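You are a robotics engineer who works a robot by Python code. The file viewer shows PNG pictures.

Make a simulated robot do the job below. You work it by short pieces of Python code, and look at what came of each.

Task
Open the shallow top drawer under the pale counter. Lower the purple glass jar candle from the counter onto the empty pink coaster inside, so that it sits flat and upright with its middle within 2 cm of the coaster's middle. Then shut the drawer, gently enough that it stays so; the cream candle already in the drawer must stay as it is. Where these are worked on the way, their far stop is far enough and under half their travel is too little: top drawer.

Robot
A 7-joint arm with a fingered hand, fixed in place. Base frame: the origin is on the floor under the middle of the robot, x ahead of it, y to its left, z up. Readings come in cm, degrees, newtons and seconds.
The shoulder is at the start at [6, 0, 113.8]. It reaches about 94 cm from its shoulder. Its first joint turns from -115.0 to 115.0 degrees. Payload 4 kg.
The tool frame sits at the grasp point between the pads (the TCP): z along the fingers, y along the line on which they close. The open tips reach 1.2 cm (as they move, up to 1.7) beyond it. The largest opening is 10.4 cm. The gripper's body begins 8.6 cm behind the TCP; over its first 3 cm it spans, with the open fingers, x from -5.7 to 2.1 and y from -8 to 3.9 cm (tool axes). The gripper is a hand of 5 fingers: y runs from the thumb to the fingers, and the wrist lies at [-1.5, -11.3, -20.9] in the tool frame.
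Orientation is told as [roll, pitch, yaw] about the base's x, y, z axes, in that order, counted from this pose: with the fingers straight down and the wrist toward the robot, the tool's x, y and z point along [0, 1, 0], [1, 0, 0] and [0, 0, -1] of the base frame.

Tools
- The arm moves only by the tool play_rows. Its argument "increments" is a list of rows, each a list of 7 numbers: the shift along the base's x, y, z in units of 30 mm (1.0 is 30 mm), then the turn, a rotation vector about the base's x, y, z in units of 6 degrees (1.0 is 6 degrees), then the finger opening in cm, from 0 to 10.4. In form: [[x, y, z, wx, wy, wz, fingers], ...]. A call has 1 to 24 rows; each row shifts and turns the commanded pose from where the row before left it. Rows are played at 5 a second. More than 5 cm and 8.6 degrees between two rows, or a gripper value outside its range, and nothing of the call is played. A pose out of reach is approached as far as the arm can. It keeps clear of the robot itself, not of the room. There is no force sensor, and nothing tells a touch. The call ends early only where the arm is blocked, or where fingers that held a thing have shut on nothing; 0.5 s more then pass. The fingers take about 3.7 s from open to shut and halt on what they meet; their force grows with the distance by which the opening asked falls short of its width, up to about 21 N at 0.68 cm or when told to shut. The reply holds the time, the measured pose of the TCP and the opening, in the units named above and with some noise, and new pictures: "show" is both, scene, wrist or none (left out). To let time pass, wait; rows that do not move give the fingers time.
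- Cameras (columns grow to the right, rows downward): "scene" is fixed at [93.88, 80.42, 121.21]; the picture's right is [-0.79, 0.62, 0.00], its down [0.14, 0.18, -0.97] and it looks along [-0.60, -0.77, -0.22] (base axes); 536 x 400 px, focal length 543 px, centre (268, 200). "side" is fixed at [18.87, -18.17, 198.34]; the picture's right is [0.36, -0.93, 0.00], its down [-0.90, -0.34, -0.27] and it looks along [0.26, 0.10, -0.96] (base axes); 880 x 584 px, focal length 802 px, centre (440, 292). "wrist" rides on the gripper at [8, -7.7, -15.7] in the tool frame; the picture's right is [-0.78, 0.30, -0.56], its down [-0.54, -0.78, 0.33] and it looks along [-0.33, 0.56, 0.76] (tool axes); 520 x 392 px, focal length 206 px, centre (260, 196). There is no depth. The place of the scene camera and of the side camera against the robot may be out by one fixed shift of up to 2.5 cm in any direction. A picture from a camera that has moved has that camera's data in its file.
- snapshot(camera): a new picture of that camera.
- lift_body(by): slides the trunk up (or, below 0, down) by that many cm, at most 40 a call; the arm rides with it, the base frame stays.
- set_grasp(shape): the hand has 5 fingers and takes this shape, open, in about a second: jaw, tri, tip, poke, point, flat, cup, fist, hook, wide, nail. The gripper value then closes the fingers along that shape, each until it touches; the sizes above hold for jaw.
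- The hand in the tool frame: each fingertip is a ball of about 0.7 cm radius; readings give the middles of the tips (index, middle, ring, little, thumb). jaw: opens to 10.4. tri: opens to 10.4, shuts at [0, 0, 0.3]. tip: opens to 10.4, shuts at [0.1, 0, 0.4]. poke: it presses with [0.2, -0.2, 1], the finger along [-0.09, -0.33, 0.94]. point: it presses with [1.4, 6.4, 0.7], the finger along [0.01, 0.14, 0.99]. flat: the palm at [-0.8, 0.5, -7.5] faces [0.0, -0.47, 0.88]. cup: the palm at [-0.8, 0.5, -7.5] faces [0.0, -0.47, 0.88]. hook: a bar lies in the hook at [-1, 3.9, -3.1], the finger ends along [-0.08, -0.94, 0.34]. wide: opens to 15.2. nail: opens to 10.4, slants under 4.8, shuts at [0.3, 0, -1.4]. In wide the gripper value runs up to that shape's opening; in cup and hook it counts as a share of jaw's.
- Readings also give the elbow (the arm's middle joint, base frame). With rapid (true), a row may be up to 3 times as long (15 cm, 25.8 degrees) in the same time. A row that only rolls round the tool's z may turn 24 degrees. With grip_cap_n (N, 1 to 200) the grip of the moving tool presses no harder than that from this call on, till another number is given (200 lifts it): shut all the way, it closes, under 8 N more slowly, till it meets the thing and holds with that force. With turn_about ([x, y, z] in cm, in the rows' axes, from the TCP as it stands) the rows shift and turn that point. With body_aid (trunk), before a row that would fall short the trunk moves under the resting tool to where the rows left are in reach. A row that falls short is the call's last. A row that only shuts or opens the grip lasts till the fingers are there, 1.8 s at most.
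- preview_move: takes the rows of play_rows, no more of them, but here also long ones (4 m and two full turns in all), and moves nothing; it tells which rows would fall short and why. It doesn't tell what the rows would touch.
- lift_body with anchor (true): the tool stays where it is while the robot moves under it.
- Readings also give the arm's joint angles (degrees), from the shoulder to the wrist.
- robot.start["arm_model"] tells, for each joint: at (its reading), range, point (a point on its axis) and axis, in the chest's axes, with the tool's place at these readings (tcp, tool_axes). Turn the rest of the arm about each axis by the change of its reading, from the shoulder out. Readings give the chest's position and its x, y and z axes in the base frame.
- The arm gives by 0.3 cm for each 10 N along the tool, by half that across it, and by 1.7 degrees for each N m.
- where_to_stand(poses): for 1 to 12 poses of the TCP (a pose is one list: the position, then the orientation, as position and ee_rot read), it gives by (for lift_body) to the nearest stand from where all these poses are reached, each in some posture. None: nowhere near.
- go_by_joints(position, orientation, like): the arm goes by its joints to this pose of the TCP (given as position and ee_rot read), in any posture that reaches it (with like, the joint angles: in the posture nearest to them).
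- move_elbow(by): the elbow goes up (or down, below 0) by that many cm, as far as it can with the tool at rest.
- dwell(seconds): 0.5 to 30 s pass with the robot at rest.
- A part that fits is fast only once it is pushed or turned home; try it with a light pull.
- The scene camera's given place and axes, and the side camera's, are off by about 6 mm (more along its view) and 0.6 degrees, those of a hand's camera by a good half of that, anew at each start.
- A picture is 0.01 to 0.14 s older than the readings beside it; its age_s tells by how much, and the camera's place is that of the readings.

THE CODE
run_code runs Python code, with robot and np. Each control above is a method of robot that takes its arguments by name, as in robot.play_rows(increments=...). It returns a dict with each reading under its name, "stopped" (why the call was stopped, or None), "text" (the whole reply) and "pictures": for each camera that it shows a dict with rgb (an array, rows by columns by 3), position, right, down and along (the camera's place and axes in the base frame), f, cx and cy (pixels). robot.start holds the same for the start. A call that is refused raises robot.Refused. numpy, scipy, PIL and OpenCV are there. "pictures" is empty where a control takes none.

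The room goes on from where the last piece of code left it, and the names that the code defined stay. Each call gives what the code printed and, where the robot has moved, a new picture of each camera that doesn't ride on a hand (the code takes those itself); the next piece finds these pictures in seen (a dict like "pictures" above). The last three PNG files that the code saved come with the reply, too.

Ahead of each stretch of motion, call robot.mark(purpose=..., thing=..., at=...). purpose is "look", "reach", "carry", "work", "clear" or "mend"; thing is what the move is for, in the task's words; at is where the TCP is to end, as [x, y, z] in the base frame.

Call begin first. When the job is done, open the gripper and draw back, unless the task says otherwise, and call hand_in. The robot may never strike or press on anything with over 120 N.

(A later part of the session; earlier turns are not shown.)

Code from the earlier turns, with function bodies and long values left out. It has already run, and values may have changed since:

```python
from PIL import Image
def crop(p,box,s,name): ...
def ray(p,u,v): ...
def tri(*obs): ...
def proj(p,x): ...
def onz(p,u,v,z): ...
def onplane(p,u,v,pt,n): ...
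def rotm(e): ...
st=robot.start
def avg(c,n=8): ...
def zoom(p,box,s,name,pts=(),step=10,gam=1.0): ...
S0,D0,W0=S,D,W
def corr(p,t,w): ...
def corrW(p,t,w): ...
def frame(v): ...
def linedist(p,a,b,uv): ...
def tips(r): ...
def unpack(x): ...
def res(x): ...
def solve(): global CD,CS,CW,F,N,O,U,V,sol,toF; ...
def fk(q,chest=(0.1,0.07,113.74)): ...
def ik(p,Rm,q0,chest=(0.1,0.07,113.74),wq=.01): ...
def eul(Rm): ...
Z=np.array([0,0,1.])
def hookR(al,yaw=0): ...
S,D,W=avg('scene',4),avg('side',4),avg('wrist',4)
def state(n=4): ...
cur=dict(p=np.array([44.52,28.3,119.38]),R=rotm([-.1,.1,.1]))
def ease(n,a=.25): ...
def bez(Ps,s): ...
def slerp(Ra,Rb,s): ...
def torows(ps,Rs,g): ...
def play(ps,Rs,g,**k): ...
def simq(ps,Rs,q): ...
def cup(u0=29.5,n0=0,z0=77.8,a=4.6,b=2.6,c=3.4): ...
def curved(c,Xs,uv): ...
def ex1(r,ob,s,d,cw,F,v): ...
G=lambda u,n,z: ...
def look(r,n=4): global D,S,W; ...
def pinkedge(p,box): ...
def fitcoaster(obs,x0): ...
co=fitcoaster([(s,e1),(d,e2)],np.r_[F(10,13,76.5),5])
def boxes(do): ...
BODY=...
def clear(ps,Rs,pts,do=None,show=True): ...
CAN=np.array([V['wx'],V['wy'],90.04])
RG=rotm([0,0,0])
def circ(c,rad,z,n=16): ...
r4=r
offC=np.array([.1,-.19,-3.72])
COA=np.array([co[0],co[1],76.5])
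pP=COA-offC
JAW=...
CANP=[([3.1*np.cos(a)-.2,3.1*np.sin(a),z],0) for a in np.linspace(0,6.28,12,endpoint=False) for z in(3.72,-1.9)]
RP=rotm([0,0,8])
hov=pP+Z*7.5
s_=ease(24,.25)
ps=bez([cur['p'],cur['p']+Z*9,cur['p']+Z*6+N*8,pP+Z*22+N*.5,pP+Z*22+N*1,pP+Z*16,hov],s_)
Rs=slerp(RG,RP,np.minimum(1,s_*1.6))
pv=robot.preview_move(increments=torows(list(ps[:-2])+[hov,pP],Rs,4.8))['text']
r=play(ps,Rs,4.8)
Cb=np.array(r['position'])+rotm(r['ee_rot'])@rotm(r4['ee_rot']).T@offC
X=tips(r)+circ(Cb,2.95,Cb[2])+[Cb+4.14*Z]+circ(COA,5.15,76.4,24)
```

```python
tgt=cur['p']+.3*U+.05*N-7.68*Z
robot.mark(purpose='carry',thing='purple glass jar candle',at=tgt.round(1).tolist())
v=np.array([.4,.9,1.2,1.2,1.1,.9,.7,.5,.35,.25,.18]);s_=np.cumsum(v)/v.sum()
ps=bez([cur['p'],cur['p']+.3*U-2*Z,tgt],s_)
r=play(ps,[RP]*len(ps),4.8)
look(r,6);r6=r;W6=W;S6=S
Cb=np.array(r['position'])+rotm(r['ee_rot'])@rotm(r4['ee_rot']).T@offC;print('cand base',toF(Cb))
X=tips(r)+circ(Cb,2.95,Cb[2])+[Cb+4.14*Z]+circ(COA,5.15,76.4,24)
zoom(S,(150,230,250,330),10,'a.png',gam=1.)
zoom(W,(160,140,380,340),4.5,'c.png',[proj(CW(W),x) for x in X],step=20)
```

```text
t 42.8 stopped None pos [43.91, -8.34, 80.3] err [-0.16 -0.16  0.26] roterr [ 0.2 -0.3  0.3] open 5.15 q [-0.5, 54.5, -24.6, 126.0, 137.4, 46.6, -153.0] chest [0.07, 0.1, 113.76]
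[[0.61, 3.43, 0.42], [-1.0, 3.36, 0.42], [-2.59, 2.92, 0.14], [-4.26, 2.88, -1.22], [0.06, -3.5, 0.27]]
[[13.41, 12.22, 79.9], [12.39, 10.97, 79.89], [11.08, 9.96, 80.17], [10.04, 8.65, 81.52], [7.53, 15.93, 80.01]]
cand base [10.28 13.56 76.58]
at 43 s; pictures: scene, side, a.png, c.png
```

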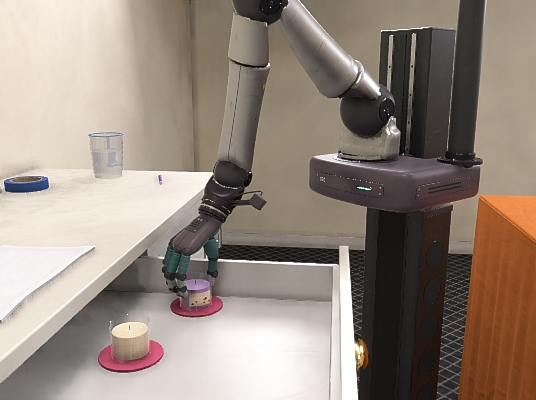

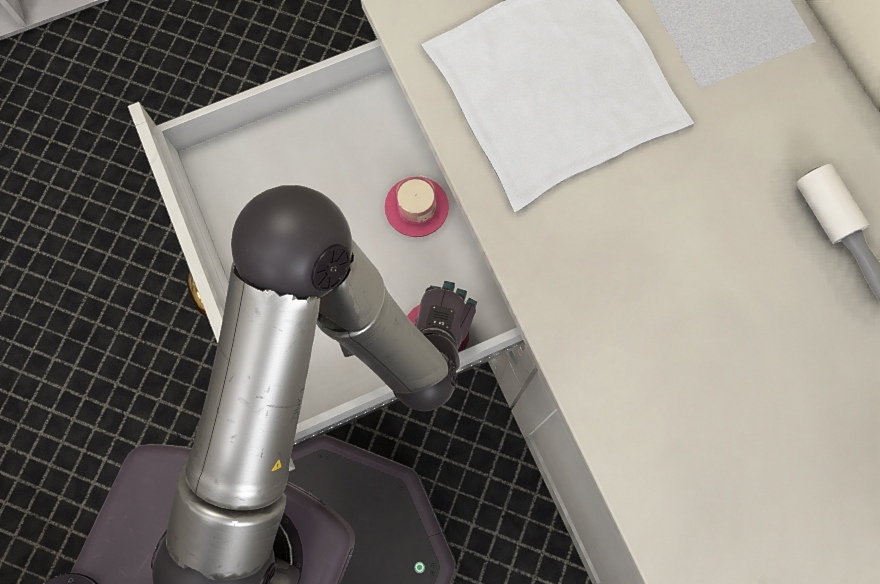

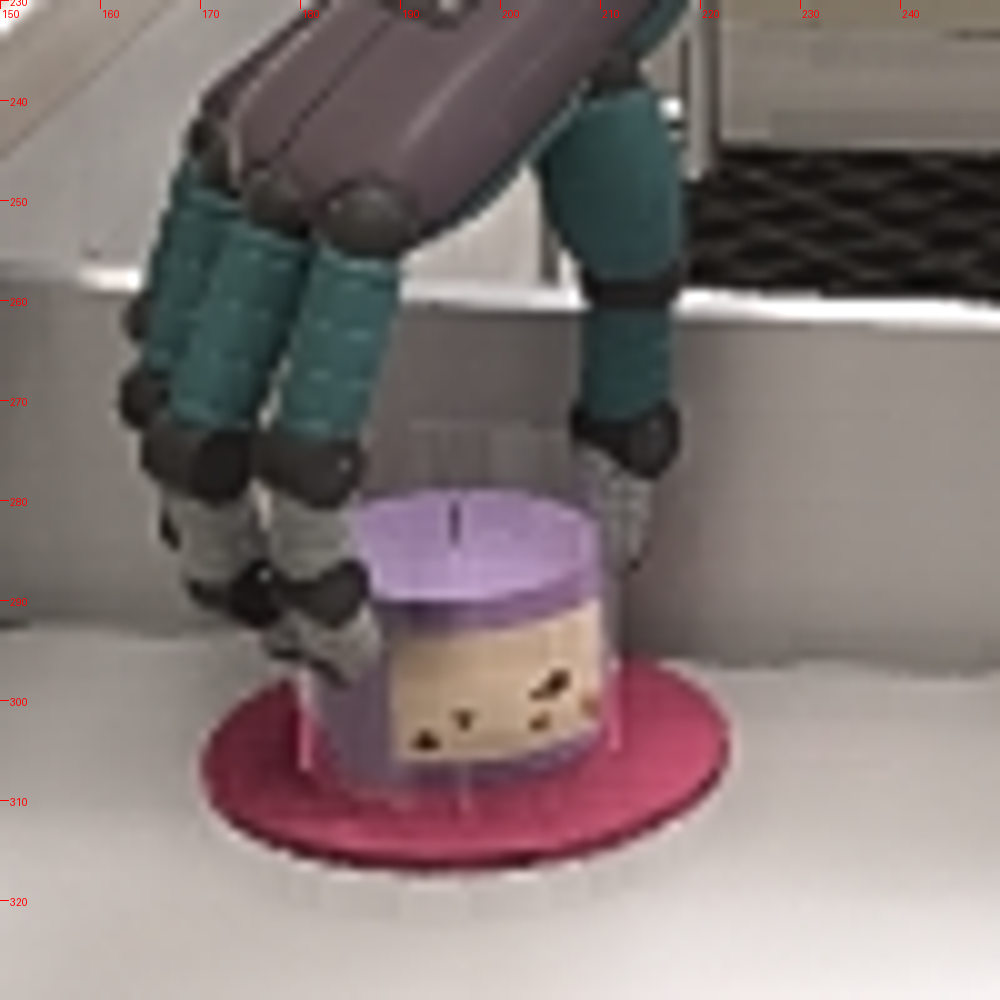

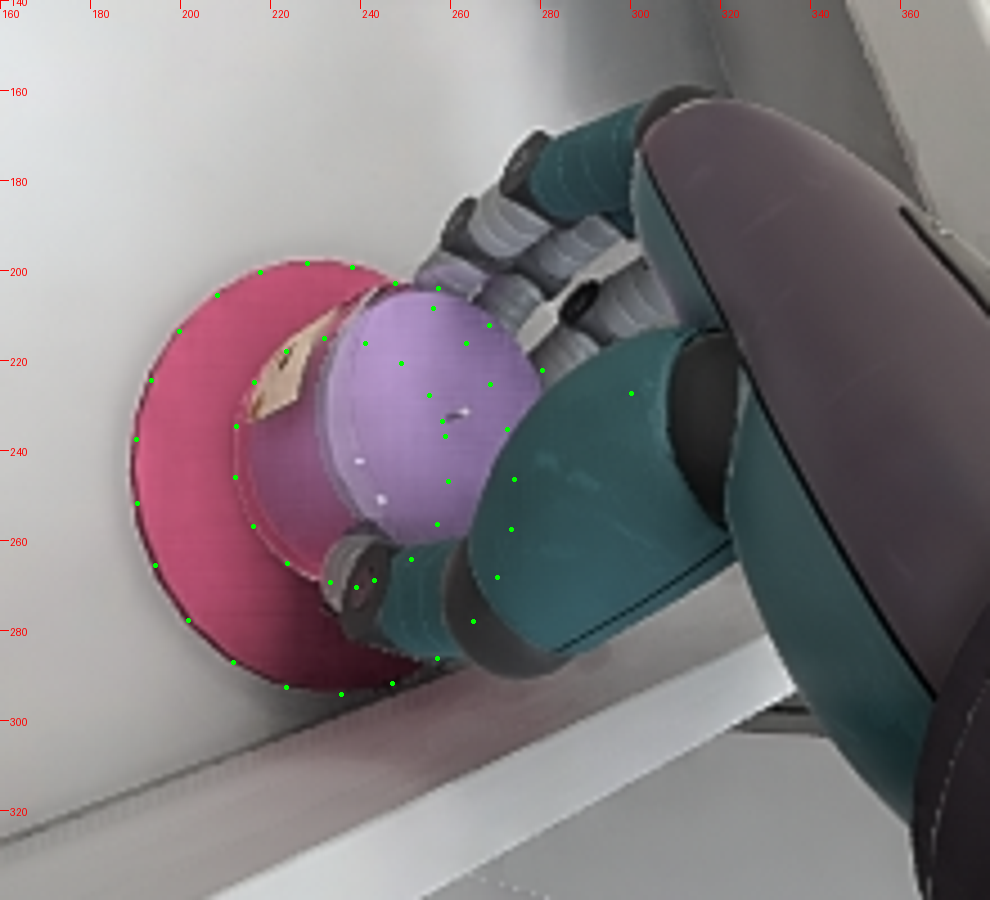

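```python
JAWO=[(t,.75) for t in st['fingertips']]+[([.8,5.9,-1.4],.8),([-1,6.4,-1.3],.8),([-2.9,6.1,-1.7],.8),([.9,5.5,-4],.9),([-.9,6.5,-4.2],.9),([-2.9,6,-4.4],.9),([-4.8,5,-5.3],.9),([0,-5.5,-1.7],1),([0,-4.5,-4.5],1.2),([0,-3.5,-8],1.8)]
MIDJ=np.array([-1.1,5.93,.4])
def pushR(be,yaw=0): return rotm([0,-be,V['th']-90+yaw])
def planpush(be,yaw,u,z=79):
    RQ=pushR(be,yaw);at=lambda n,zz=z:F(u,n,zz)-RQ@MIDJ
    p0=cur['p'];up=p0+Z*4
    s_=ease(24,.2)
    ps=bez([up,up+Z*15,up+Z*19+N*3+U*3,at(38,104),at(50,104),at(49,88),at(48.5,z),at(45.5)],s_)
    k=np.clip((s_-.08)/.72,0,1);Rs=slerp(RP,RQ,k*k*(3-2*k))
    return RQ,at,up,ps,Rs
for be,yaw,u in[(30,0,20.5),(20,0,20.5),(25,0,41.5)]:
    RQ,at,up,ps,Rs=planpush(be,yaw,u)
    pp=[at(n) for n in(38,30,22,14,7,0)]
    print('==',be,yaw,u)
    simq(list(ps)+pp,Rs+[RQ]*6,r['joint angles'])
    print(min(clear(ps[3:-3],Rs[3:-3],JAWO+BODY,show=False)),clear([at(0)],[RQ],JAWO[8:]+BODY,do=0,show=False))
    idx=[1,3,5,7,8,9,10,11,12,13,14,15,16,17,19,21,23]
    print(robot.preview_move(increments=torows([ps[i] for i in idx]+pp,[Rs[i] for i in idx]+[RQ]*6,10.4))['text'])
```

```text
== 30 0 20.5
2 [10.63 13.93 87.96] [  -1.   38.  -26.  130.  125.   36. -144.] 0.0 elb [  5.  32. 141.] wr [  1.  20. 109.]
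5 [12.34 17.65 96.09] [  -9.   16.  -24.  137.  123.   20. -136.] 0.01 elb [ -3.  41. 147.] wr [  2.  25. 117.]
8 [15.34 26.48 99.39] [ -99.   27.  -87.  148.  164.   11. -134.] 0.03 elb [ -1.  59. 145.] wr [  6.  38. 118.]
11 [17.99 36.09 99.16] [-112.   26.  -56.  142.  115.  -39.  -40.] 0.01 elb [ -5.  60. 145.] wr [ 12.  52. 115.]
14 [20.1  45.27 95.95] [-112.   43.  -38.  123.  144.  -59.  -37.] 0.0 elb [ -1.  68. 139.] wr [ 17.  65. 110.]
17 [21.32 51.76 88.65] [-110.   60.  -30.  107.  156.  -67.  -33.] 0.0 elb [  2.  74. 131.] wr [ 20.  72. 101.]
20 [21.59 52.81 79.47] [-107.   74.  -25.   98.  159.  -64.  -29.] 0.0 elb [  5.  76. 123.] wr [20. 73. 92.]
23 [21.6  50.84 76.38] [-106.   79.  -25.   97.  159.  -60.  -27.] 0.0 elb [  6.  76. 120.] wr [20. 71. 89.]
26 [21.6  27.34 76.38] [-91.  91. -41. 111. 148. -25. -26.] 0.01 elb [ 14.  72. 113.] wr [20. 48. 89.]
29 [21.6   5.34 76.38] [-66. 110. -62. 101. 143.   1. -27.] 0.0 elb [ 20.  58. 102.] wr [20. 26. 89.]
(2.8, 'cup', 0) [(0.9, 'front', 1)]
would fall short: row 7, 8, 9, 10, 11, 12, 13, 14, 15, 16, 17, 18, 19, 20, 21, 22, 23 (row 7: the arm would meet the robot's body; short by 3.4 cm and 6.0 degrees; another posture of the arm reaches the last pose; with body_aid the robot looks for a place from which the rows are in reach)
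fingertips at the last pose, as now bent (base frame): [[60.5, -8.3, 77.8], [59.4, -9.4, 77.8], [57.7, -10.2, 77.8], [56.2, -10.9, 78.9], [55.8, -4.4, 74.4]]
== 20 0 20.5
2 [10.63 13.93 87.98] [  -1.   38.  -26.  130.  125.   36. -144.] 0.01 elb [  5.  32. 141.] wr [  1.  20. 109.]
5 [12.33 17.66 96.16] [  -8.   16.  -23.  137.  120.   19. -132.] 0.01 elb [ -3.  41. 147.] wr [  3.  24. 117.]
8 [15.29 26.46 99.7 ] [ -99.   21.  -89.  146.  164.    6. -138.] 0.05 elb [ -3.  56. 146.] wr [  7.  37. 119.]
11 [17.94 36.12 99.77] [-112.   18.  -61.  141.  118.  -38.  -49.] 0.01 elb [ -6.  56. 147.] wr [ 12.  51. 118.]
14 [20.07 45.43 96.84] [-112.   36.  -42.  126.  146.  -54.  -44.] 0.0 elb [ -2.  65. 142.] wr [ 17.  62. 113.]
17 [21.31 52.09 89.66] [-110.   53.  -32.  112.  158.  -60.  -38.] 0.0 elb [  1.  72. 135.] wr [ 20.  70. 105.]
20 [21.59 53.18 80.45] [-107.   67.  -27.  104.  162.  -55.  -33.] 0.0 elb [  4.  75. 127.] wr [20. 71. 96.]
23 [21.6  51.21 77.35] [-105.   72.  -27.  104.  162.  -50.  -32.] 0.0 elb [  6.  75. 124.] wr [20. 69. 93.]
26 [21.6  27.71 77.35] [-88.  84. -43. 116. 151. -15. -36.] 0.01 elb [ 15.  70. 118.] wr [20. 46. 93.]
29 [21.6   5.71 77.35] [-58.  98. -60. 103. 145.   8. -42.] 0.0 elb [ 23.  54. 109.] wr [20. 24. 93.]
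(2.8, 'cup', 0) [(0.1, 'front', 1)]
would fall short: row 7, 8, 9, 10, 11, 12, 13, 14, 15, 16, 17, 18, 19, 20, 21, 23 (row 7: the arm would meet the robot's body; short by 1.8 cm and 3.0 degrees; another posture of the arm reaches the last pose; with body_aid the robot looks for a place from which the rows are in reach)
fingertips at the last pose, as now bent (base frame): [[60.4, -8.1, 78.2], [59.2, -9.3, 78.2], [57.6, -10.1, 78.3], [56.2, -10.9, 79.6], [55.3, -3.9, 76.0]]
== 25 0 41.5
2 [10.73 13.99 88.47] [  -1.   37.  -26.  130.  124.   35. -143.] 0.01 elb [  4.  32. 142.] wr [  1.  20. 109.]
5 [15.03 18.3  96.62] [ -13.   16.  -23.  135.  125.   15. -133.] 0.02 elb [ -2.  41. 147.] wr [  5.  25. 117.]
8 [22.42 26.29 99.51] [ -88.   29.  -72.  136.  164.    3. -128.] 0.02 elb [  2.  58. 144.] wr [ 14.  37. 119.]
11 [29.7  34.93 99.62] [-106.   49.  -69.  121.  164.  -24.  -90.] 0.01 elb [  2.  70. 137.] wr [ 23.  50. 117.]
14 [36.34 43.74 97.24] [-102.   60.  -55.   97.  164.  -54.  -70.] 0.01 elb [  6.  72. 131.] wr [ 33.  62. 112.]
17 [41.19 51.24 90.59] [-95.  72. -43.  73. 164. -72. -59.] 0.0 elb [ 11.  72. 125.] wr [ 40.  70. 105.]
20 [42.57 53.1  80.45] [-90.  85. -36.  59. 164. -74. -53.] 0.0 elb [ 14.  71. 117.] wr [41. 72. 95.]
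23 [42.6  51.04 76.86] [-87.  89. -36.  58. 164. -72. -51.] 0.0 elb [ 15.  70. 115.] wr [41. 70. 91.]
26 [42.6  27.54 76.86] [-72.  88. -43.  72. 158. -45. -56.] 0.0 elb [ 21.  62. 115.] wr [41. 47. 91.]
29 [42.6   5.54 76.86] [-46.  93. -48.  60. 153. -32. -64.] 0.0 elb [ 24.  47. 112.] wr [41. 25. 91.]
(3.7, 'front', 1) [(0.5, 'front', 1)]
every row is in reach
fingertips at the last pose, as now bent (base frame): [[75.2, 6.7, 78.0], [74.1, 5.6, 78.0], [72.5, 4.8, 78.1], [71.0, 4.0, 79.2], [70.3, 10.7, 75.2]]
at 43 s; pictures: scene, side
```

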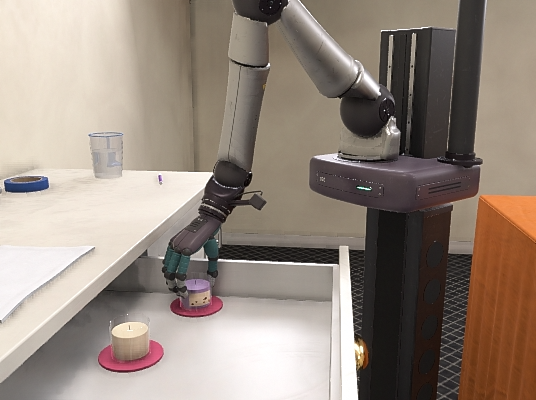

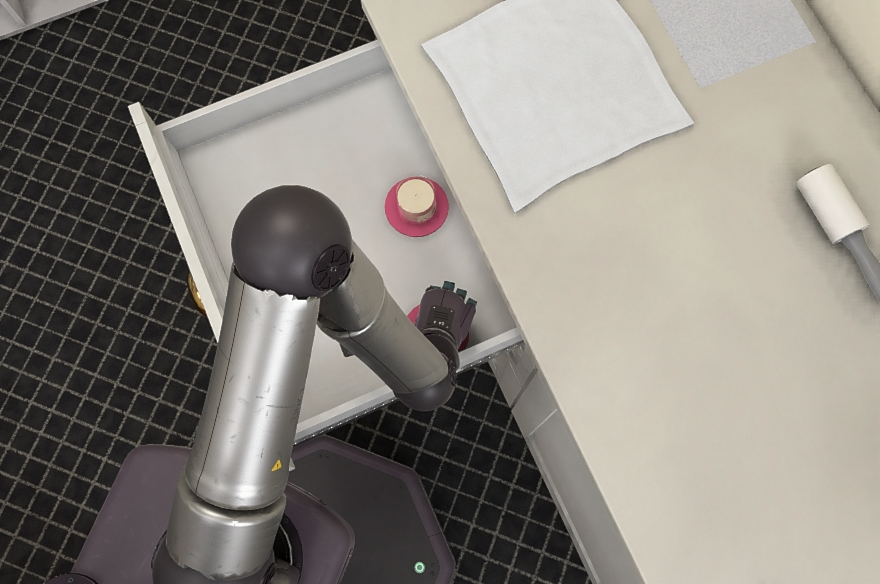

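```python
upP=cur['p']+Z*17+U*4+N*3
q=np.array(r['joint angles'])
for p in bez([cur['p'],cur['p']+Z*14,upP],ease(8)): q,_=ik(p,RP,q)
qa=q;print(qa.round(0))
for be,yaw,u in[(35,0,41),(35,12,41)]:
    RQ=pushR(be,yaw);at=lambda n,zz=79.5:F(u,n,zz)-RQ@MIDJ
    print([(round((RQ@np.array(t))@-N,2),round((RQ@np.array(t))[2],2)) for t,_ in JAWO])
    for like in([-75,55,-15,80,125,-75,-45],[-75,55,-15,80,-55,75,135]):
        qb,e=ik(at(47,94),RQ,np.array(like,float));print('==',be,yaw,qb.round(0),round(e,2))
        for k in np.linspace(0,1,7):
            p,Rm,pts=fk(qa+(qb-qa)*k);print('  ',toF(p).round(0),eul(Rm).round(0),clear([p],[Rm],JAWO+BODY,show=False))
        pp=[at(47,90),at(47,85),at(45.5)]+[at(n) for n in np.linspace(43,0,12)]
        simq(pp,[RQ]*len(pp),qb)
```

```text
[  -6.   17.  -20.  132.  100.   18. -115.]
[(np.float64(4.94), np.float64(3.07)), (np.float64(5.1), np.float64(3.06)), (np.float64(4.83), np.float64(3.41)), (np.float64(3.57), np.float64(4.83)), (np.float64(-4.77), np.float64(-3.6)), (np.float64(4.03), np.float64(4.53)), (np.float64(4.5), np.float64(4.74)), (np.float64(4.02), np.float64(4.89)), (np.float64(2.21), np.float64(6.43)), (np.float64(2.92), np.float64(7.17)), (np.float64(2.39), np.float64(7.05)), (np.float64(1.06), np.float64(7.21)), (np.float64(-5.48), np.float64(-1.76)), (np.float64(-6.27), np.float64(1.11)), (np.float64(-7.46), np.float64(4.55))]
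== 35 0 [-79.  70. -12.  65. 132. -91. -43.] 0.01
   [15. 17. 97.] [-0. -0.  8.] [(9.3, 'counter', 2)]
   [21. 14. 96.] [-7.  2. -2.] [(6.4, 'counter', 2)]
   [29. 15. 95.] [-12.  -2. -11.] [(6.8, 'counter', 2)]
   [37. 20. 94.] [-14.  -9. -20.] [(10.9, 'counter', 2)]
   [42. 29. 93.] [-13. -18. -28.] [(7.5, 'front', 4)]
   [44. 40. 92.] [ -8. -27. -36.] [(2.5, 'front', 4)]
   [42. 52. 91.] [  0. -35. -45.] [(7.5, 'front', 1)]
2 [42.1  50.59 76.43] [-77.  90. -11.  51. 133. -87. -38.] 0.0 elb [ 19.  65. 114.] wr [41. 72. 87.]
5 [42.1  40.27 76.43] [-70.  86. -15.  63. 129. -75. -35.] 0.0 elb [ 21.  61. 116.] wr [41. 62. 87.]
8 [42.1  28.54 76.43] [-62.  86. -21.  69. 123. -64. -34.] 0.0 elb [ 23.  57. 116.] wr [41. 50. 87.]
11 [42.1  16.81 76.43] [-52.  88. -26.  67. 118. -54. -36.] 0.0 elb [ 24.  51. 115.] wr [41. 38. 87.]
14 [42.1   5.09 76.43] [-40.  91. -30.  58. 115. -47. -40.] 0.0 elb [ 24.  43. 113.] wr [41. 26. 87.]
== 35 0 [-79.  70. -12.  65. -48.  91. 137.] 0.01
   [15. 17. 97.] [-0. -0.  8.] [(9.3, 'counter', 2)]
   [26. 26. 96.] [18.  8. 17.] [(14.6, 'cream', 2)]
   [30. 36. 94.] [26. 30. 22.] [(6.6, 'front', 0)]
   [29. 44. 91.] [ 5. 52.  5.] [(-0.8, 'front', 0)]
   [29. 46. 88.] [-34.  38. -31.] [(-0.8, 'front', 0)]
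   [34. 47. 87.] [-33.   0. -37.] [(-0.7, 'front', 0)]
   [42. 52. 91.] [  0. -35. -45.] [(7.5, 'front', 1)]
2 [42.1  50.59 76.43] [-77.  90. -11.  51. -47.  87. 142.] 0.0 elb [ 19.  65. 114.] wr [41. 72. 87.]
5 [42.1  40.27 76.43] [-70.  86. -15.  63. -51.  75. 145.] 0.0 elb [ 21.  61. 116.] wr [41. 62. 87.]
8 [42.1  28.54 76.43] [-62.  86. -21.  69. -57.  64. 146.] 0.0 elb [ 23.  57. 116.] wr [41. 50. 87.]
11 [42.1  16.81 76.43] [-52.  88. -26.  67. -62.  54. 144.] 0.0 elb [ 24.  51. 115.] wr [41. 38. 87.]
14 [42.1   5.09 76.43] [-40.  91. -30.  58. -65.  47. 140.] 0.0 elb [ 24.  43. 113.] wr [41. 26. 87.]
[(np.float64(4.7), np.float64(3.07)), (np.float64(5.22), np.float64(3.06)), (np.float64(5.31), np.float64(3.41)), (np.float64(4.39), np.float64(4.83)), (np.float64(-4.66), np.float64(-3.6)), (np.float64(3.78), np.float64(4.53)), (np.float64(4.61), np.float64(4.74)), (np.float64(4.54), np.float64(4.89)), (np.float64(1.98), np.float64(6.43)), (np.float64(3.04), np.float64(7.17)), (np.float64(2.94), np.float64(7.05)), (np.float64(2.03), np.float64(7.21)), (np.float64(-5.36), np.float64(-1.76)), (np.float64(-6.13), np.float64(1.11)), (np.float64(-7.29), np.float64(4.55))]
== 35 12 [-83.  65. -13.  79. 125. -80. -39.] 0.0
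   [15. 17. 97.] [-0. -0.  8.] [(9.3, 'counter', 2)]
   [21. 16. 95.] [-5.  3.  0.] [(7.3, 'counter', 2)]
   [28. 18. 94.] [-11.   1.  -8.] [(8.3, 'counter', 2)]
   [35. 23. 93.] [-13.  -6. -14.] [(12.3, 'cream', 1)]
   [40. 31. 92.] [-13. -15. -20.] [(5.4, 'front', 4)]
   [42. 41. 91.] [ -9. -25. -26.] [(2.9, 'front', 4)]
   [41. 52. 91.] [ -0. -35. -33.] [(7.5, 'front', 1)]
2 [41.02 50.7  76.43] [-81.  85. -12.  67. 125. -76. -32.] 0.0 elb [ 18.  67. 117.] wr [35. 71. 87.]
5 [41.02 40.39 76.43] [-75.  83. -17.  77. 119. -64. -28.] 0.0 elb [ 20.  64. 118.] wr [35. 61. 87.]
8 [41.02 28.66 76.43] [-67.  84. -25.  82. 112. -52. -24.] 0.0 elb [ 22.  59. 118.] wr [35. 49. 87.]
11 [41.02 16.93 76.43] [-57.  87. -32.  80. 104. -41. -20.] 0.0 elb [ 24.  54. 116.] wr [35. 37. 87.]
14 [41.02  5.2  76.43] [-45.  91. -39.  71.  97. -33. -19.] 0.0 elb [ 24.  46. 113.] wr [35. 26. 87.]
== 35 12 [-83.  65. -13.  79. -55.  80. 141.] 0.0
   [15. 17. 97.] [-0. -0.  8.] [(9.3, 'counter', 2)]
   [24. 26. 95.] [17. 10. 16.] [(14.5, 'front', 4)]
   [27. 37. 93.] [23. 32. 20.] [(5.7, 'front', 0)]
   [26. 43. 90.] [ 0. 49.  1.] [(-0.8, 'front', 0)]
   [26. 45. 88.] [-33.  34. -28.] [(-0.7, 'wallF', 0)]
   [31. 46. 87.] [-31.  -2. -30.] [(0.3, 'front', 0)]
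   [41. 52. 91.] [ -0. -35. -33.] [(7.5, 'front', 1)]
2 [41.02 50.7  76.43] [-81.  85. -12.  67. -55.  76. 148.] 0.0 elb [ 18.  67. 117.] wr [35. 71. 87.]
5 [41.02 40.39 76.43] [-75.  83. -17.  77. -61.  64. 152.] 0.0 elb [ 20.  64. 118.] wr [35. 61. 87.]
8 [41.02 28.66 76.43] [-67.  84. -25.  82. -68.  52. 156.] 0.0 elb [ 22.  59. 118.] wr [35. 49. 87.]
11 [41.02 16.93 76.43] [-57.  87. -32.  80. -76.  41. 160.] 0.0 elb [ 24.  54. 116.] wr [35. 37. 87.]
14 [41.02  5.2  76.43] [-45.  91. -39.  71. -83.  33. 161.] 0.0 elb [ 24.  46. 113.] wr [35. 26. 87.]
at 43 s; pictures: none, as the robot has not moved
```

```python
upP=cur['p']+Z*18.5+U*4+N*3
robot.mark(purpose='clear',thing='purple glass jar candle',at=upP.round(1).tolist())
p0=cur['p']-Z*.1
psU=bez([p0,p0+Z*12,p0+Z*15,upP],ease(13,.35))
ps=[p0,p0]+list(psU)
g=[4.8,7.5]+[7.5 if p[2]-p0[2]<5 else min(10.4,7.5+(p[2]-p0[2]-5)*.25) for p in psU]
clear(ps,[RP]*len(ps),JAW+BODY)
r=play(ps,[RP]*len(ps),g)
look(r,6)
X=circ(COA,2.95,76.5)+[COA+4.14*Z]+circ(COA,5.15,76.4,24)
zoom(S,(150,250,250,330),10,'a.png',[proj(CS(S),x) for x in X],gam=1.)
zoom(W,(130,170,300,320),6,'c.png',[proj(CW(W),x) for x in X],step=20)
```

```text
[(1.1, 'wallR', 9), (1.1, 'wallR', 9), (1.1, 'wallR', 9), (1.1, 'wallR', 9), (1.2, 'wallR', 9), (1.4, 'wallR', 4), (2.6, 'wallR', 4), (3.0, 'counter', 3), (3.9, 'counter', 3), (5.5, 'counter', 3), (7.2, 'counter', 2), (8.7, 'counter', 2), (9.8, 'counter', 2), (10.5, 'counter', 2), (10.9, 'counter', 2)]
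t 46.8 stopped None pos [44.67, -3.38, 98.71] err [-0.1  -0.15  0.17] roterr [ 0.2 -0.3  0.3] open 9.89 q [-6.1, 13.5, -21.1, 131.3, 89.5, 17.6, -104.8] chest [0.01, 0.1, 113.74]
[[0.57, 5.95, 0.33], [-1.17, 5.92, 0.44], [-2.78, 5.99, -0.02], [-4.15, 5.44, -1.72], [0.0, -5.91, 0.19]]
[[19.45, 13.64, 98.41], [18.39, 12.27, 98.3], [17.48, 10.94, 98.75], [16.21, 10.17, 100.44], [9.62, 20.29, 98.49]]
at 47 s; pictures: scene, side, a.png, c.png
```

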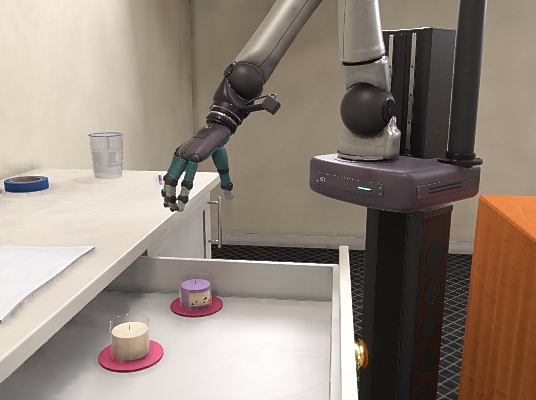

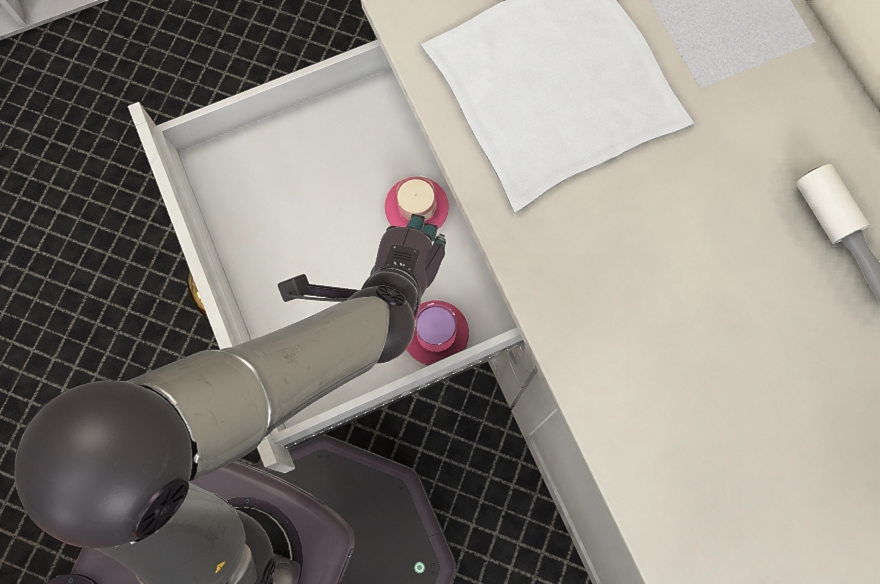

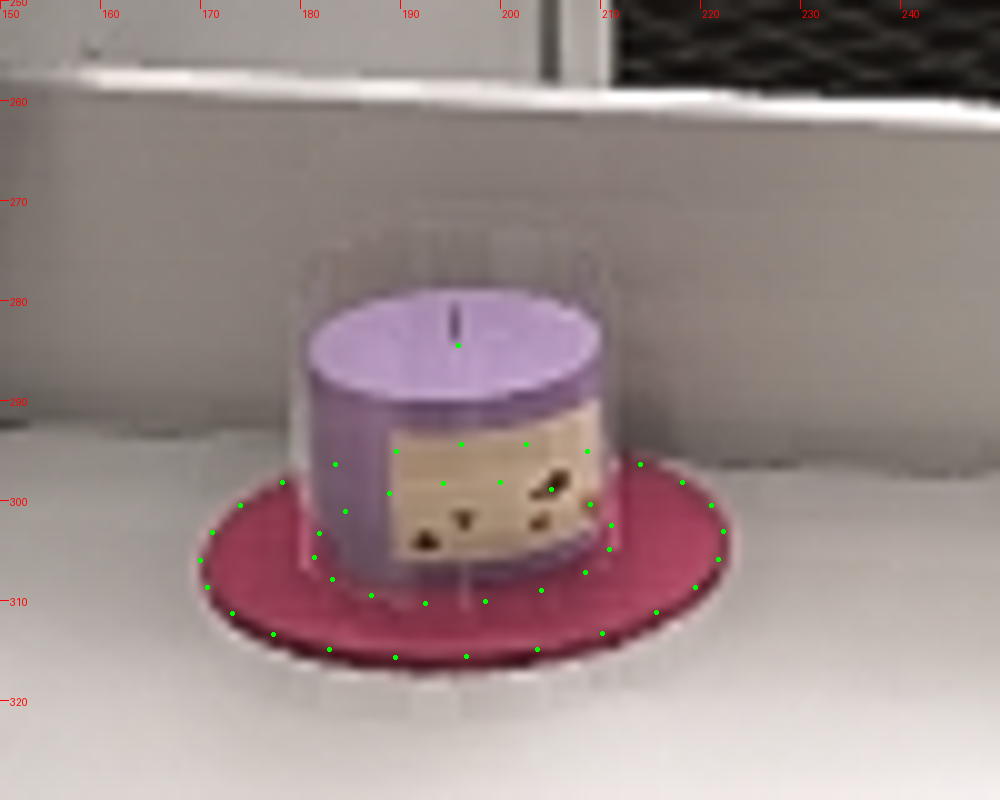

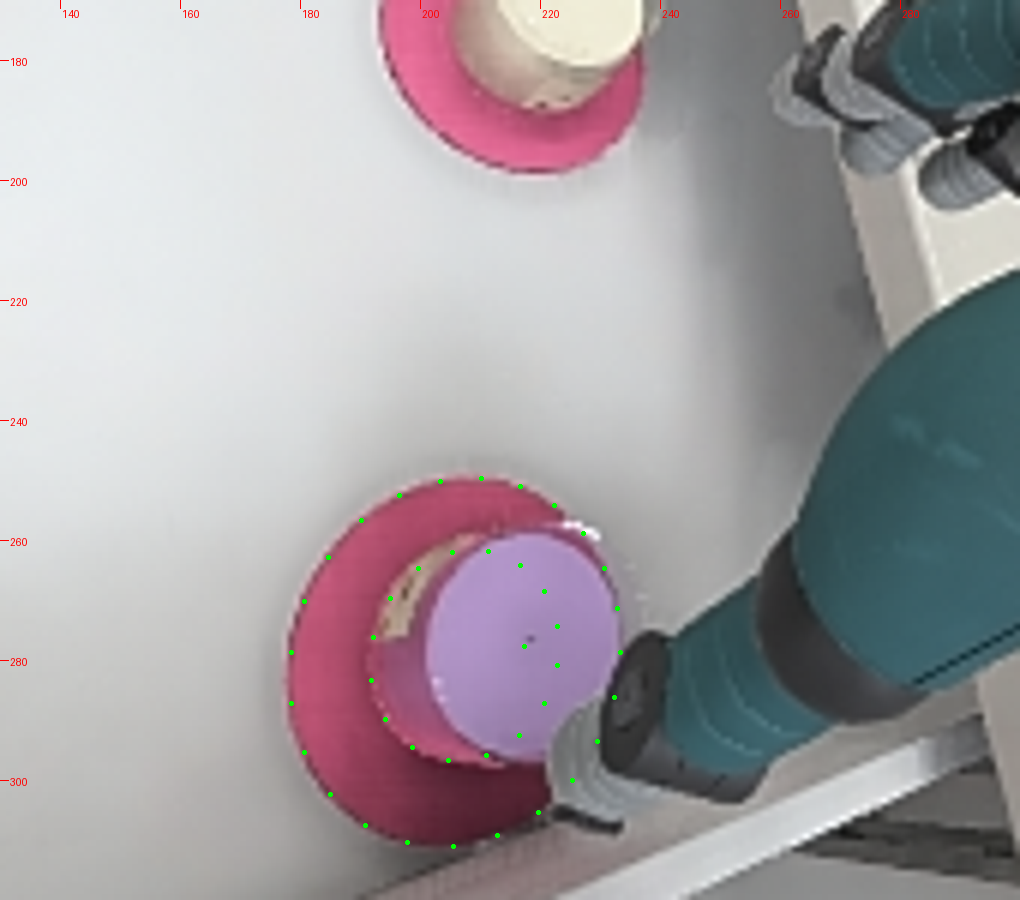

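```python
s,d=CS(S),CD(D)
print('purple',toF(tri((s,195.5,284.3),(d,435.5,325))[0]),'coaster',toF(COA))
RQ=pushR(35,6);at=lambda n,zz=79.5:F(41,n,zz)-RQ@MIDJ
qa=np.array(r['joint angles']);pS=at(47.5,98)
qb,e=ik(pS,RQ,np.array([-78,58,-14,78,125,-82,-42.]));print(qb.round(0),e)
path=[fk(qa+(qb-qa)*k) for k in np.linspace(0,1,25)]
cl=clear([p[0] for p in path],[p[1] for p in path],JAWO+BODY)
assert min(cl)[0]>5
robot.mark(purpose='reach',thing='top drawer',at=at(44.5).round(1).tolist())
r=robot.go_by_joints(position=pS.tolist(),orientation=eul(RQ).tolist(),like=qb.tolist())
print(r['text'])
cur['p'],cur['R']=pS,RQ
print('err',np.array(r['position'])-pS)
pp=[at(47.5,90),at(47,84),at(45)]+[at(n) for n in np.linspace(43,-.5,12)]
print(robot.preview_move(increments=torows(pp,[RQ]*len(pp),10.4))['text'])
```

```text
purple [10.32 13.48 80.75] coaster [10.16 13.53 76.5 ]
[-81.  62. -12.  73. 127. -88. -44.] 0.004139457469927483
[(10.5, 'counter', 2), (9.8, 'counter', 2), (9.3, 'counter', 2), (8.9, 'counter', 2), (8.8, 'counter', 2), (8.8, 'counter', 2), (8.8, 'counter', 1), (9.1, 'counter', 1), (9.6, 'counter', 1), (10.2, 'counter', 1), (11.1, 'counter', 1), (12.2, 'counter', 2), (13.5, 'counter', 2), (15.0, 'counter', 1), (13.5, 'front', 4), (11.5, 'front', 4), (9.6, 'front', 4), (7.8, 'front', 4), (6.6, 'front', 4), (6.0, 'front', 4), (6.1, 'front', 4), (7.3, 'front', 4), (9.3, 'front', 4), (10.8, 'front', 1), (11.4, 'front', 1)]
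t: 50.8
position: [38.45, 41.26, 94.91]
ee_rot: [-0.2, -35.2, -38.7]
opening: 9.89
shape: jaw
fingertips: [[0.57, 5.95, 0.33], [-1.17, 5.92, 0.44], [-2.78, 5.99, -0.02], [-4.15, 5.44, -1.72], [0.0, -5.91, 0.19]]
joint angles: [-80.6, 61.7, -10.2, 74.2, 126.2, -87.9, -43.1]
elbow: [10.7, 30.62, 130.49]
trunk travel left (down, up): [-71.8, 27.2]
chest position: [0.15, 0.39, 113.77]
chest axes: [[1.0, 0.0, -0.0005], [0.0, 1.0, -0.0026], [0.0005, 0.0026, 1.0]]
err [ 0.0221239   0.00584845 -0.01635255]
every row is in reach
fingertips at the last pose, as now bent (base frame): [[76.7, 4.7, 79.6], [75.7, 3.4, 79.5], [74.5, 2.1, 79.9], [72.5, 2.0, 80.9], [68.7, 10.4, 72.9]]
at 51 s; pictures: scene, side
```

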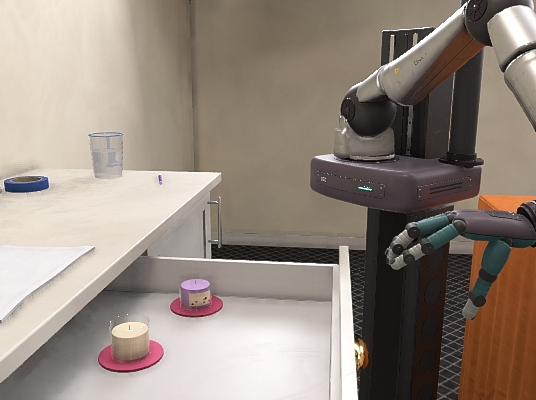

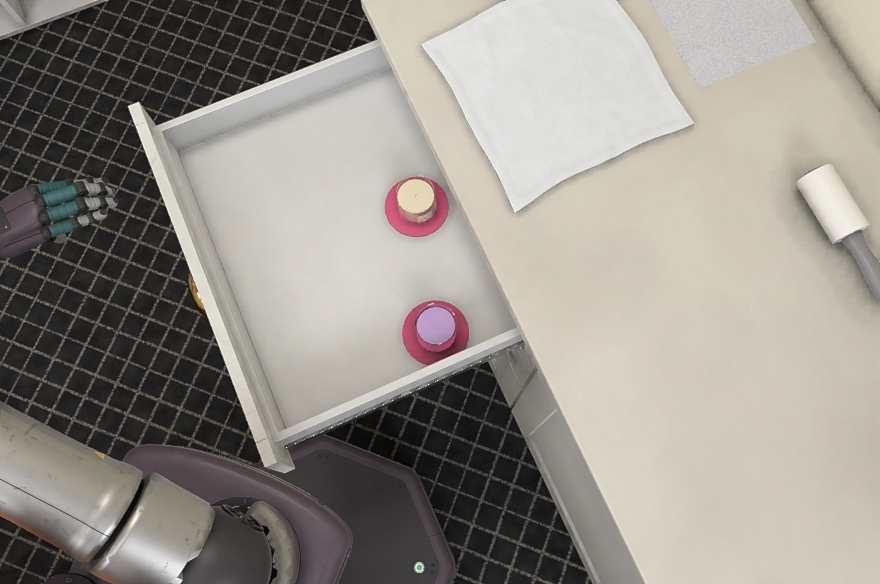

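```python
v=np.array([.5,1.3,2,2.4,2.5,2.5,2.4,2.1,1.7,1.3,1,.7,.5,.4,.3]);s_=np.cumsum(v)/v.sum()
ps=bez([cur['p'],at(47.3,84),at(47.3,79.5),at(46,79.5),at(42.9)],s_)
clear(ps,[RQ]*len(ps),JAWO+BODY)
robot.mark(purpose='reach',thing='top drawer',at=ps[-1].round(1).tolist())
r=play(ps,[RQ]*len(ps),10.4)
assert not r['stopped']
robot.mark(purpose='work',thing='top drawer',at=at(.3).round(1).tolist())
ps=bez([cur['p'],at(6)],ease(24,.25))
r=play(ps,[RQ]*len(ps),10.4)
look(r,6)
zoom(S,(0,230,200,400),5.5,'a.png',[proj(CS(S),x) for x in tips(r)])
zoom(D,(320,0,560,400),3,'b.png',step=20)
zoom(W,(0,0,520,392),2,'c.png',step=20)
```

```text
[(10.9, 'front', 1), (9.7, 'front', 1), (7.9, 'front', 1), (6.0, 'front', 1), (4.3, 'front', 1), (3.4, 'front', 1), (3.3, 'front', 1), (3.0, 'front', 1), (2.6, 'front', 1), (1.8, 'front', 1), (0.9, 'front', 1), (0.2, 'front', 1), (-0.3, 'front', 1), (-0.7, 'front', 1), (-0.8, 'front', 1)]
t 54.3 stopped None pos [41.63, 38.13, 76.54] err [-0.06  0.12  0.11] roterr [-0.4 -0.2 -0. ] open 9.79 q [-76.0, 85.4, -9.9, 63.3, 125.2, -79.7, -33.0] chest [0.13, 0.43, 113.79]
t 59.6 stopped None pos [67.67, 12.16, 76.41] err [-0.16  0.2  -0.02] roterr [-0.3 -0.1 -0.3] open 9.87 q [-47.8, 87.5, -29.7, 71.1, 106.9, -44.8, -28.4] chest [0.26, 0.29, 113.81]
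[[0.57, 5.95, 0.33], [-1.07, 5.96, 0.45], [-2.8, 5.88, -0.03], [-4.32, 5.53, -1.82], [0.0, -5.91, 0.19]]
[[42.66, 6.46, 79.58], [41.04, 6.22, 79.49], [39.29, 6.39, 79.84], [37.65, 7.55, 81.1], [41.11, 16.11, 72.84]]
at 60 s; pictures: scene, side, a.png, b.png, c.png
```

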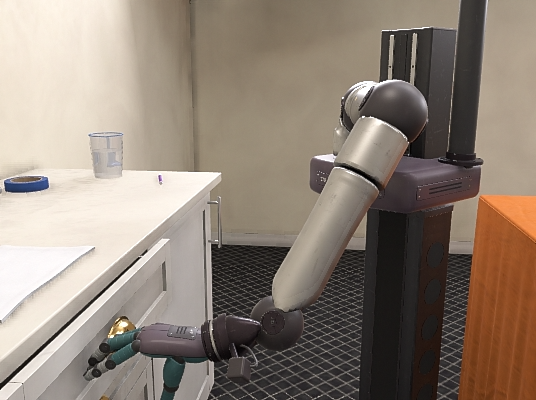

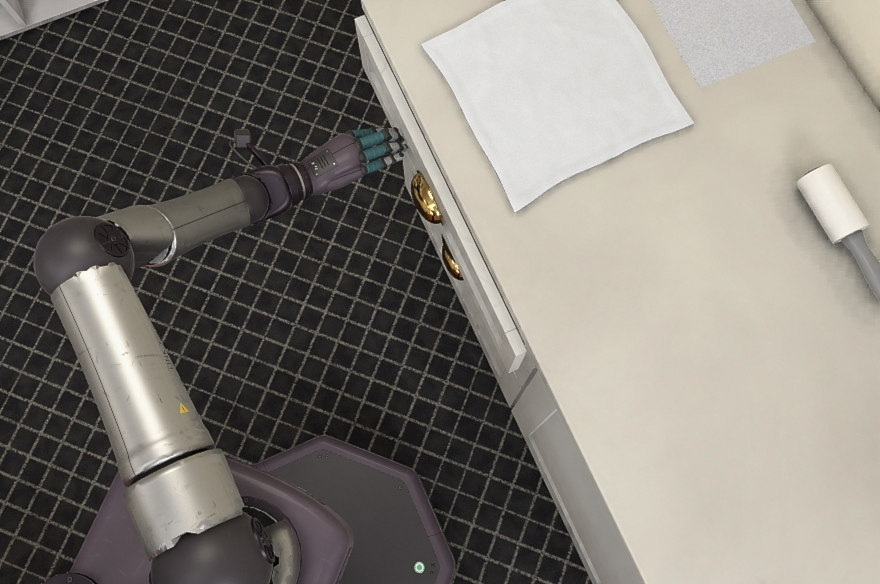

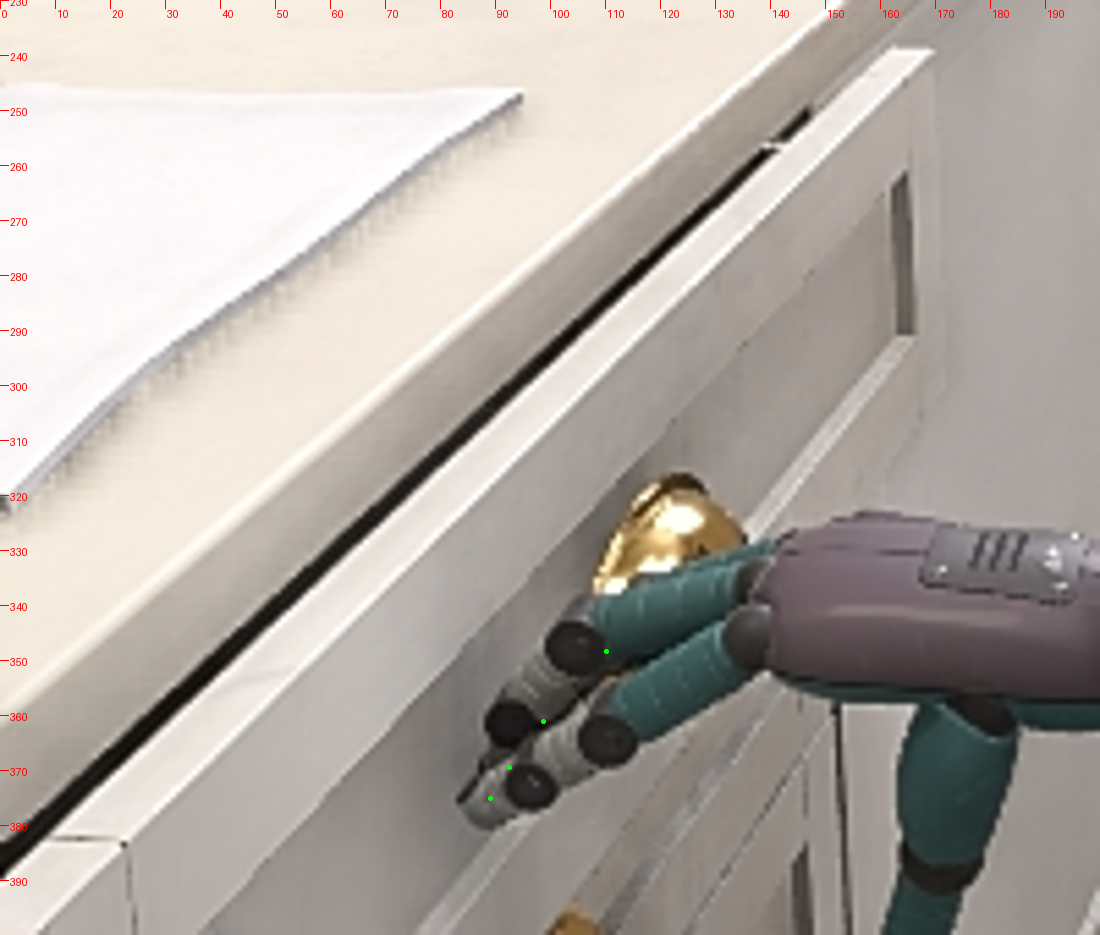

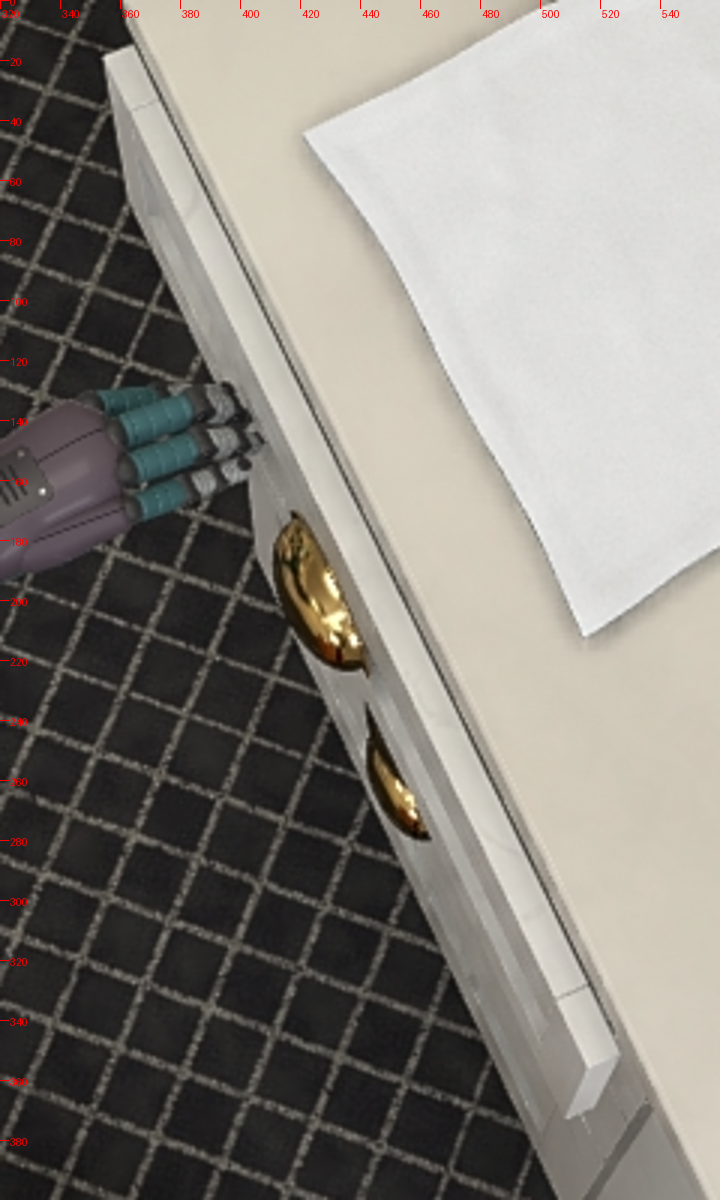

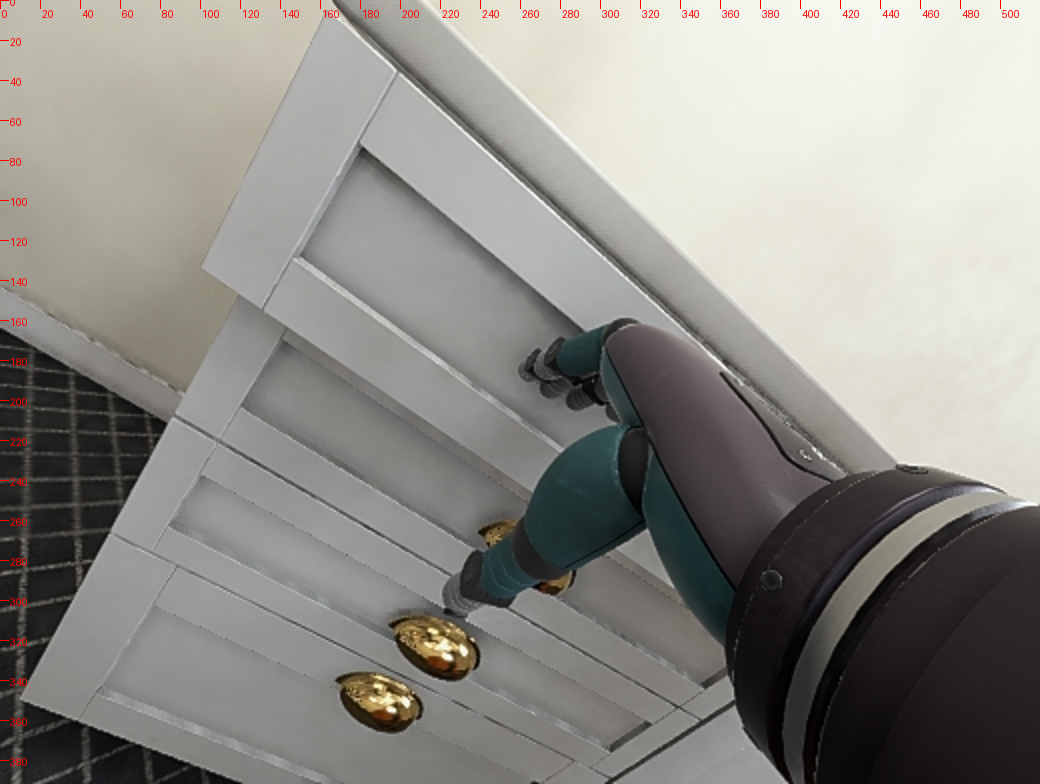

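```python
s=CS(S)
rem=toF(onplane(s,166.2,291,F(4.1,0,0),U))[1]-toF(onplane(s,141.8,290,F(4.1,0,0),U))[1]
print('remaining',rem,toF(onz(CD(D),354.7,19,86.6)))
assert 5<rem<6.3
tgt=cur['p']-(rem+.25)*N
robot.mark(purpose='work',thing='top drawer',at=tgt.round(1).tolist())
v=np.array([.25,.55,.75,.8,.75,.65,.55,.45,.35,.28,.22,.16]);s_=np.cumsum(v)/v.sum()
ps=bez([cur['p'],tgt],s_)
r=play(ps,[RQ]*len(ps),10.4)
look(r,8)
def cmp(box,k,name):
    a=Image.fromarray(S0['rgb']).crop(box);b=Image.fromarray(S['rgb']).crop(box)
    im=Image.new('RGB',(a.width,a.height*2));im.paste(a,(0,0));im.paste(b,(0,a.height));im.resize((im.width*k,im.height*k),Image.BICUBIC).save(name)
cmp((70,245,170,335),7,'a.png')
for im in(S0,S): print(im['rgb'][272:280,132:152].mean((0,2)).round(0))
zoom(W,(0,0,520,392),2,'c.png',step=20)
```

```text
remaining 5.340000000000001 [59.84  5.32 86.6 ]
t 62.6 stopped None pos [71.66, 8.24, 76.52] err [-0.13  0.22  0.09] roterr [-0.5 -0.1 -0.1] open 9.81 q [-41.6, 89.1, -31.3, 66.4, 104.1, -41.7, -29.7] chest [0.26, 0.29, 113.81]
[[0.57, 5.95, 0.33], [-1.11, 5.74, 0.4], [-2.7, 5.69, 0.13], [-4.32, 5.53, -1.82], [0.0, -5.91, 0.19]]
[[42.73, 0.88, 79.69], [41.04, 0.83, 79.53], [39.44, 0.87, 79.73], [37.71, 1.96, 81.23], [41.13, 10.51, 72.94]]
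[135. 133. 131. 129. 130. 126.  79.  82.  77. 149. 154. 150. 149. 149. 163.  95.  70. 169. 161. 162.]
[132. 131. 128. 126. 127. 123.  78.  82.  77. 144. 154. 149. 149. 149. 163.  97.  74. 171. 162. 162.]
at 63 s; pictures: scene, side, a.png, c.png
```

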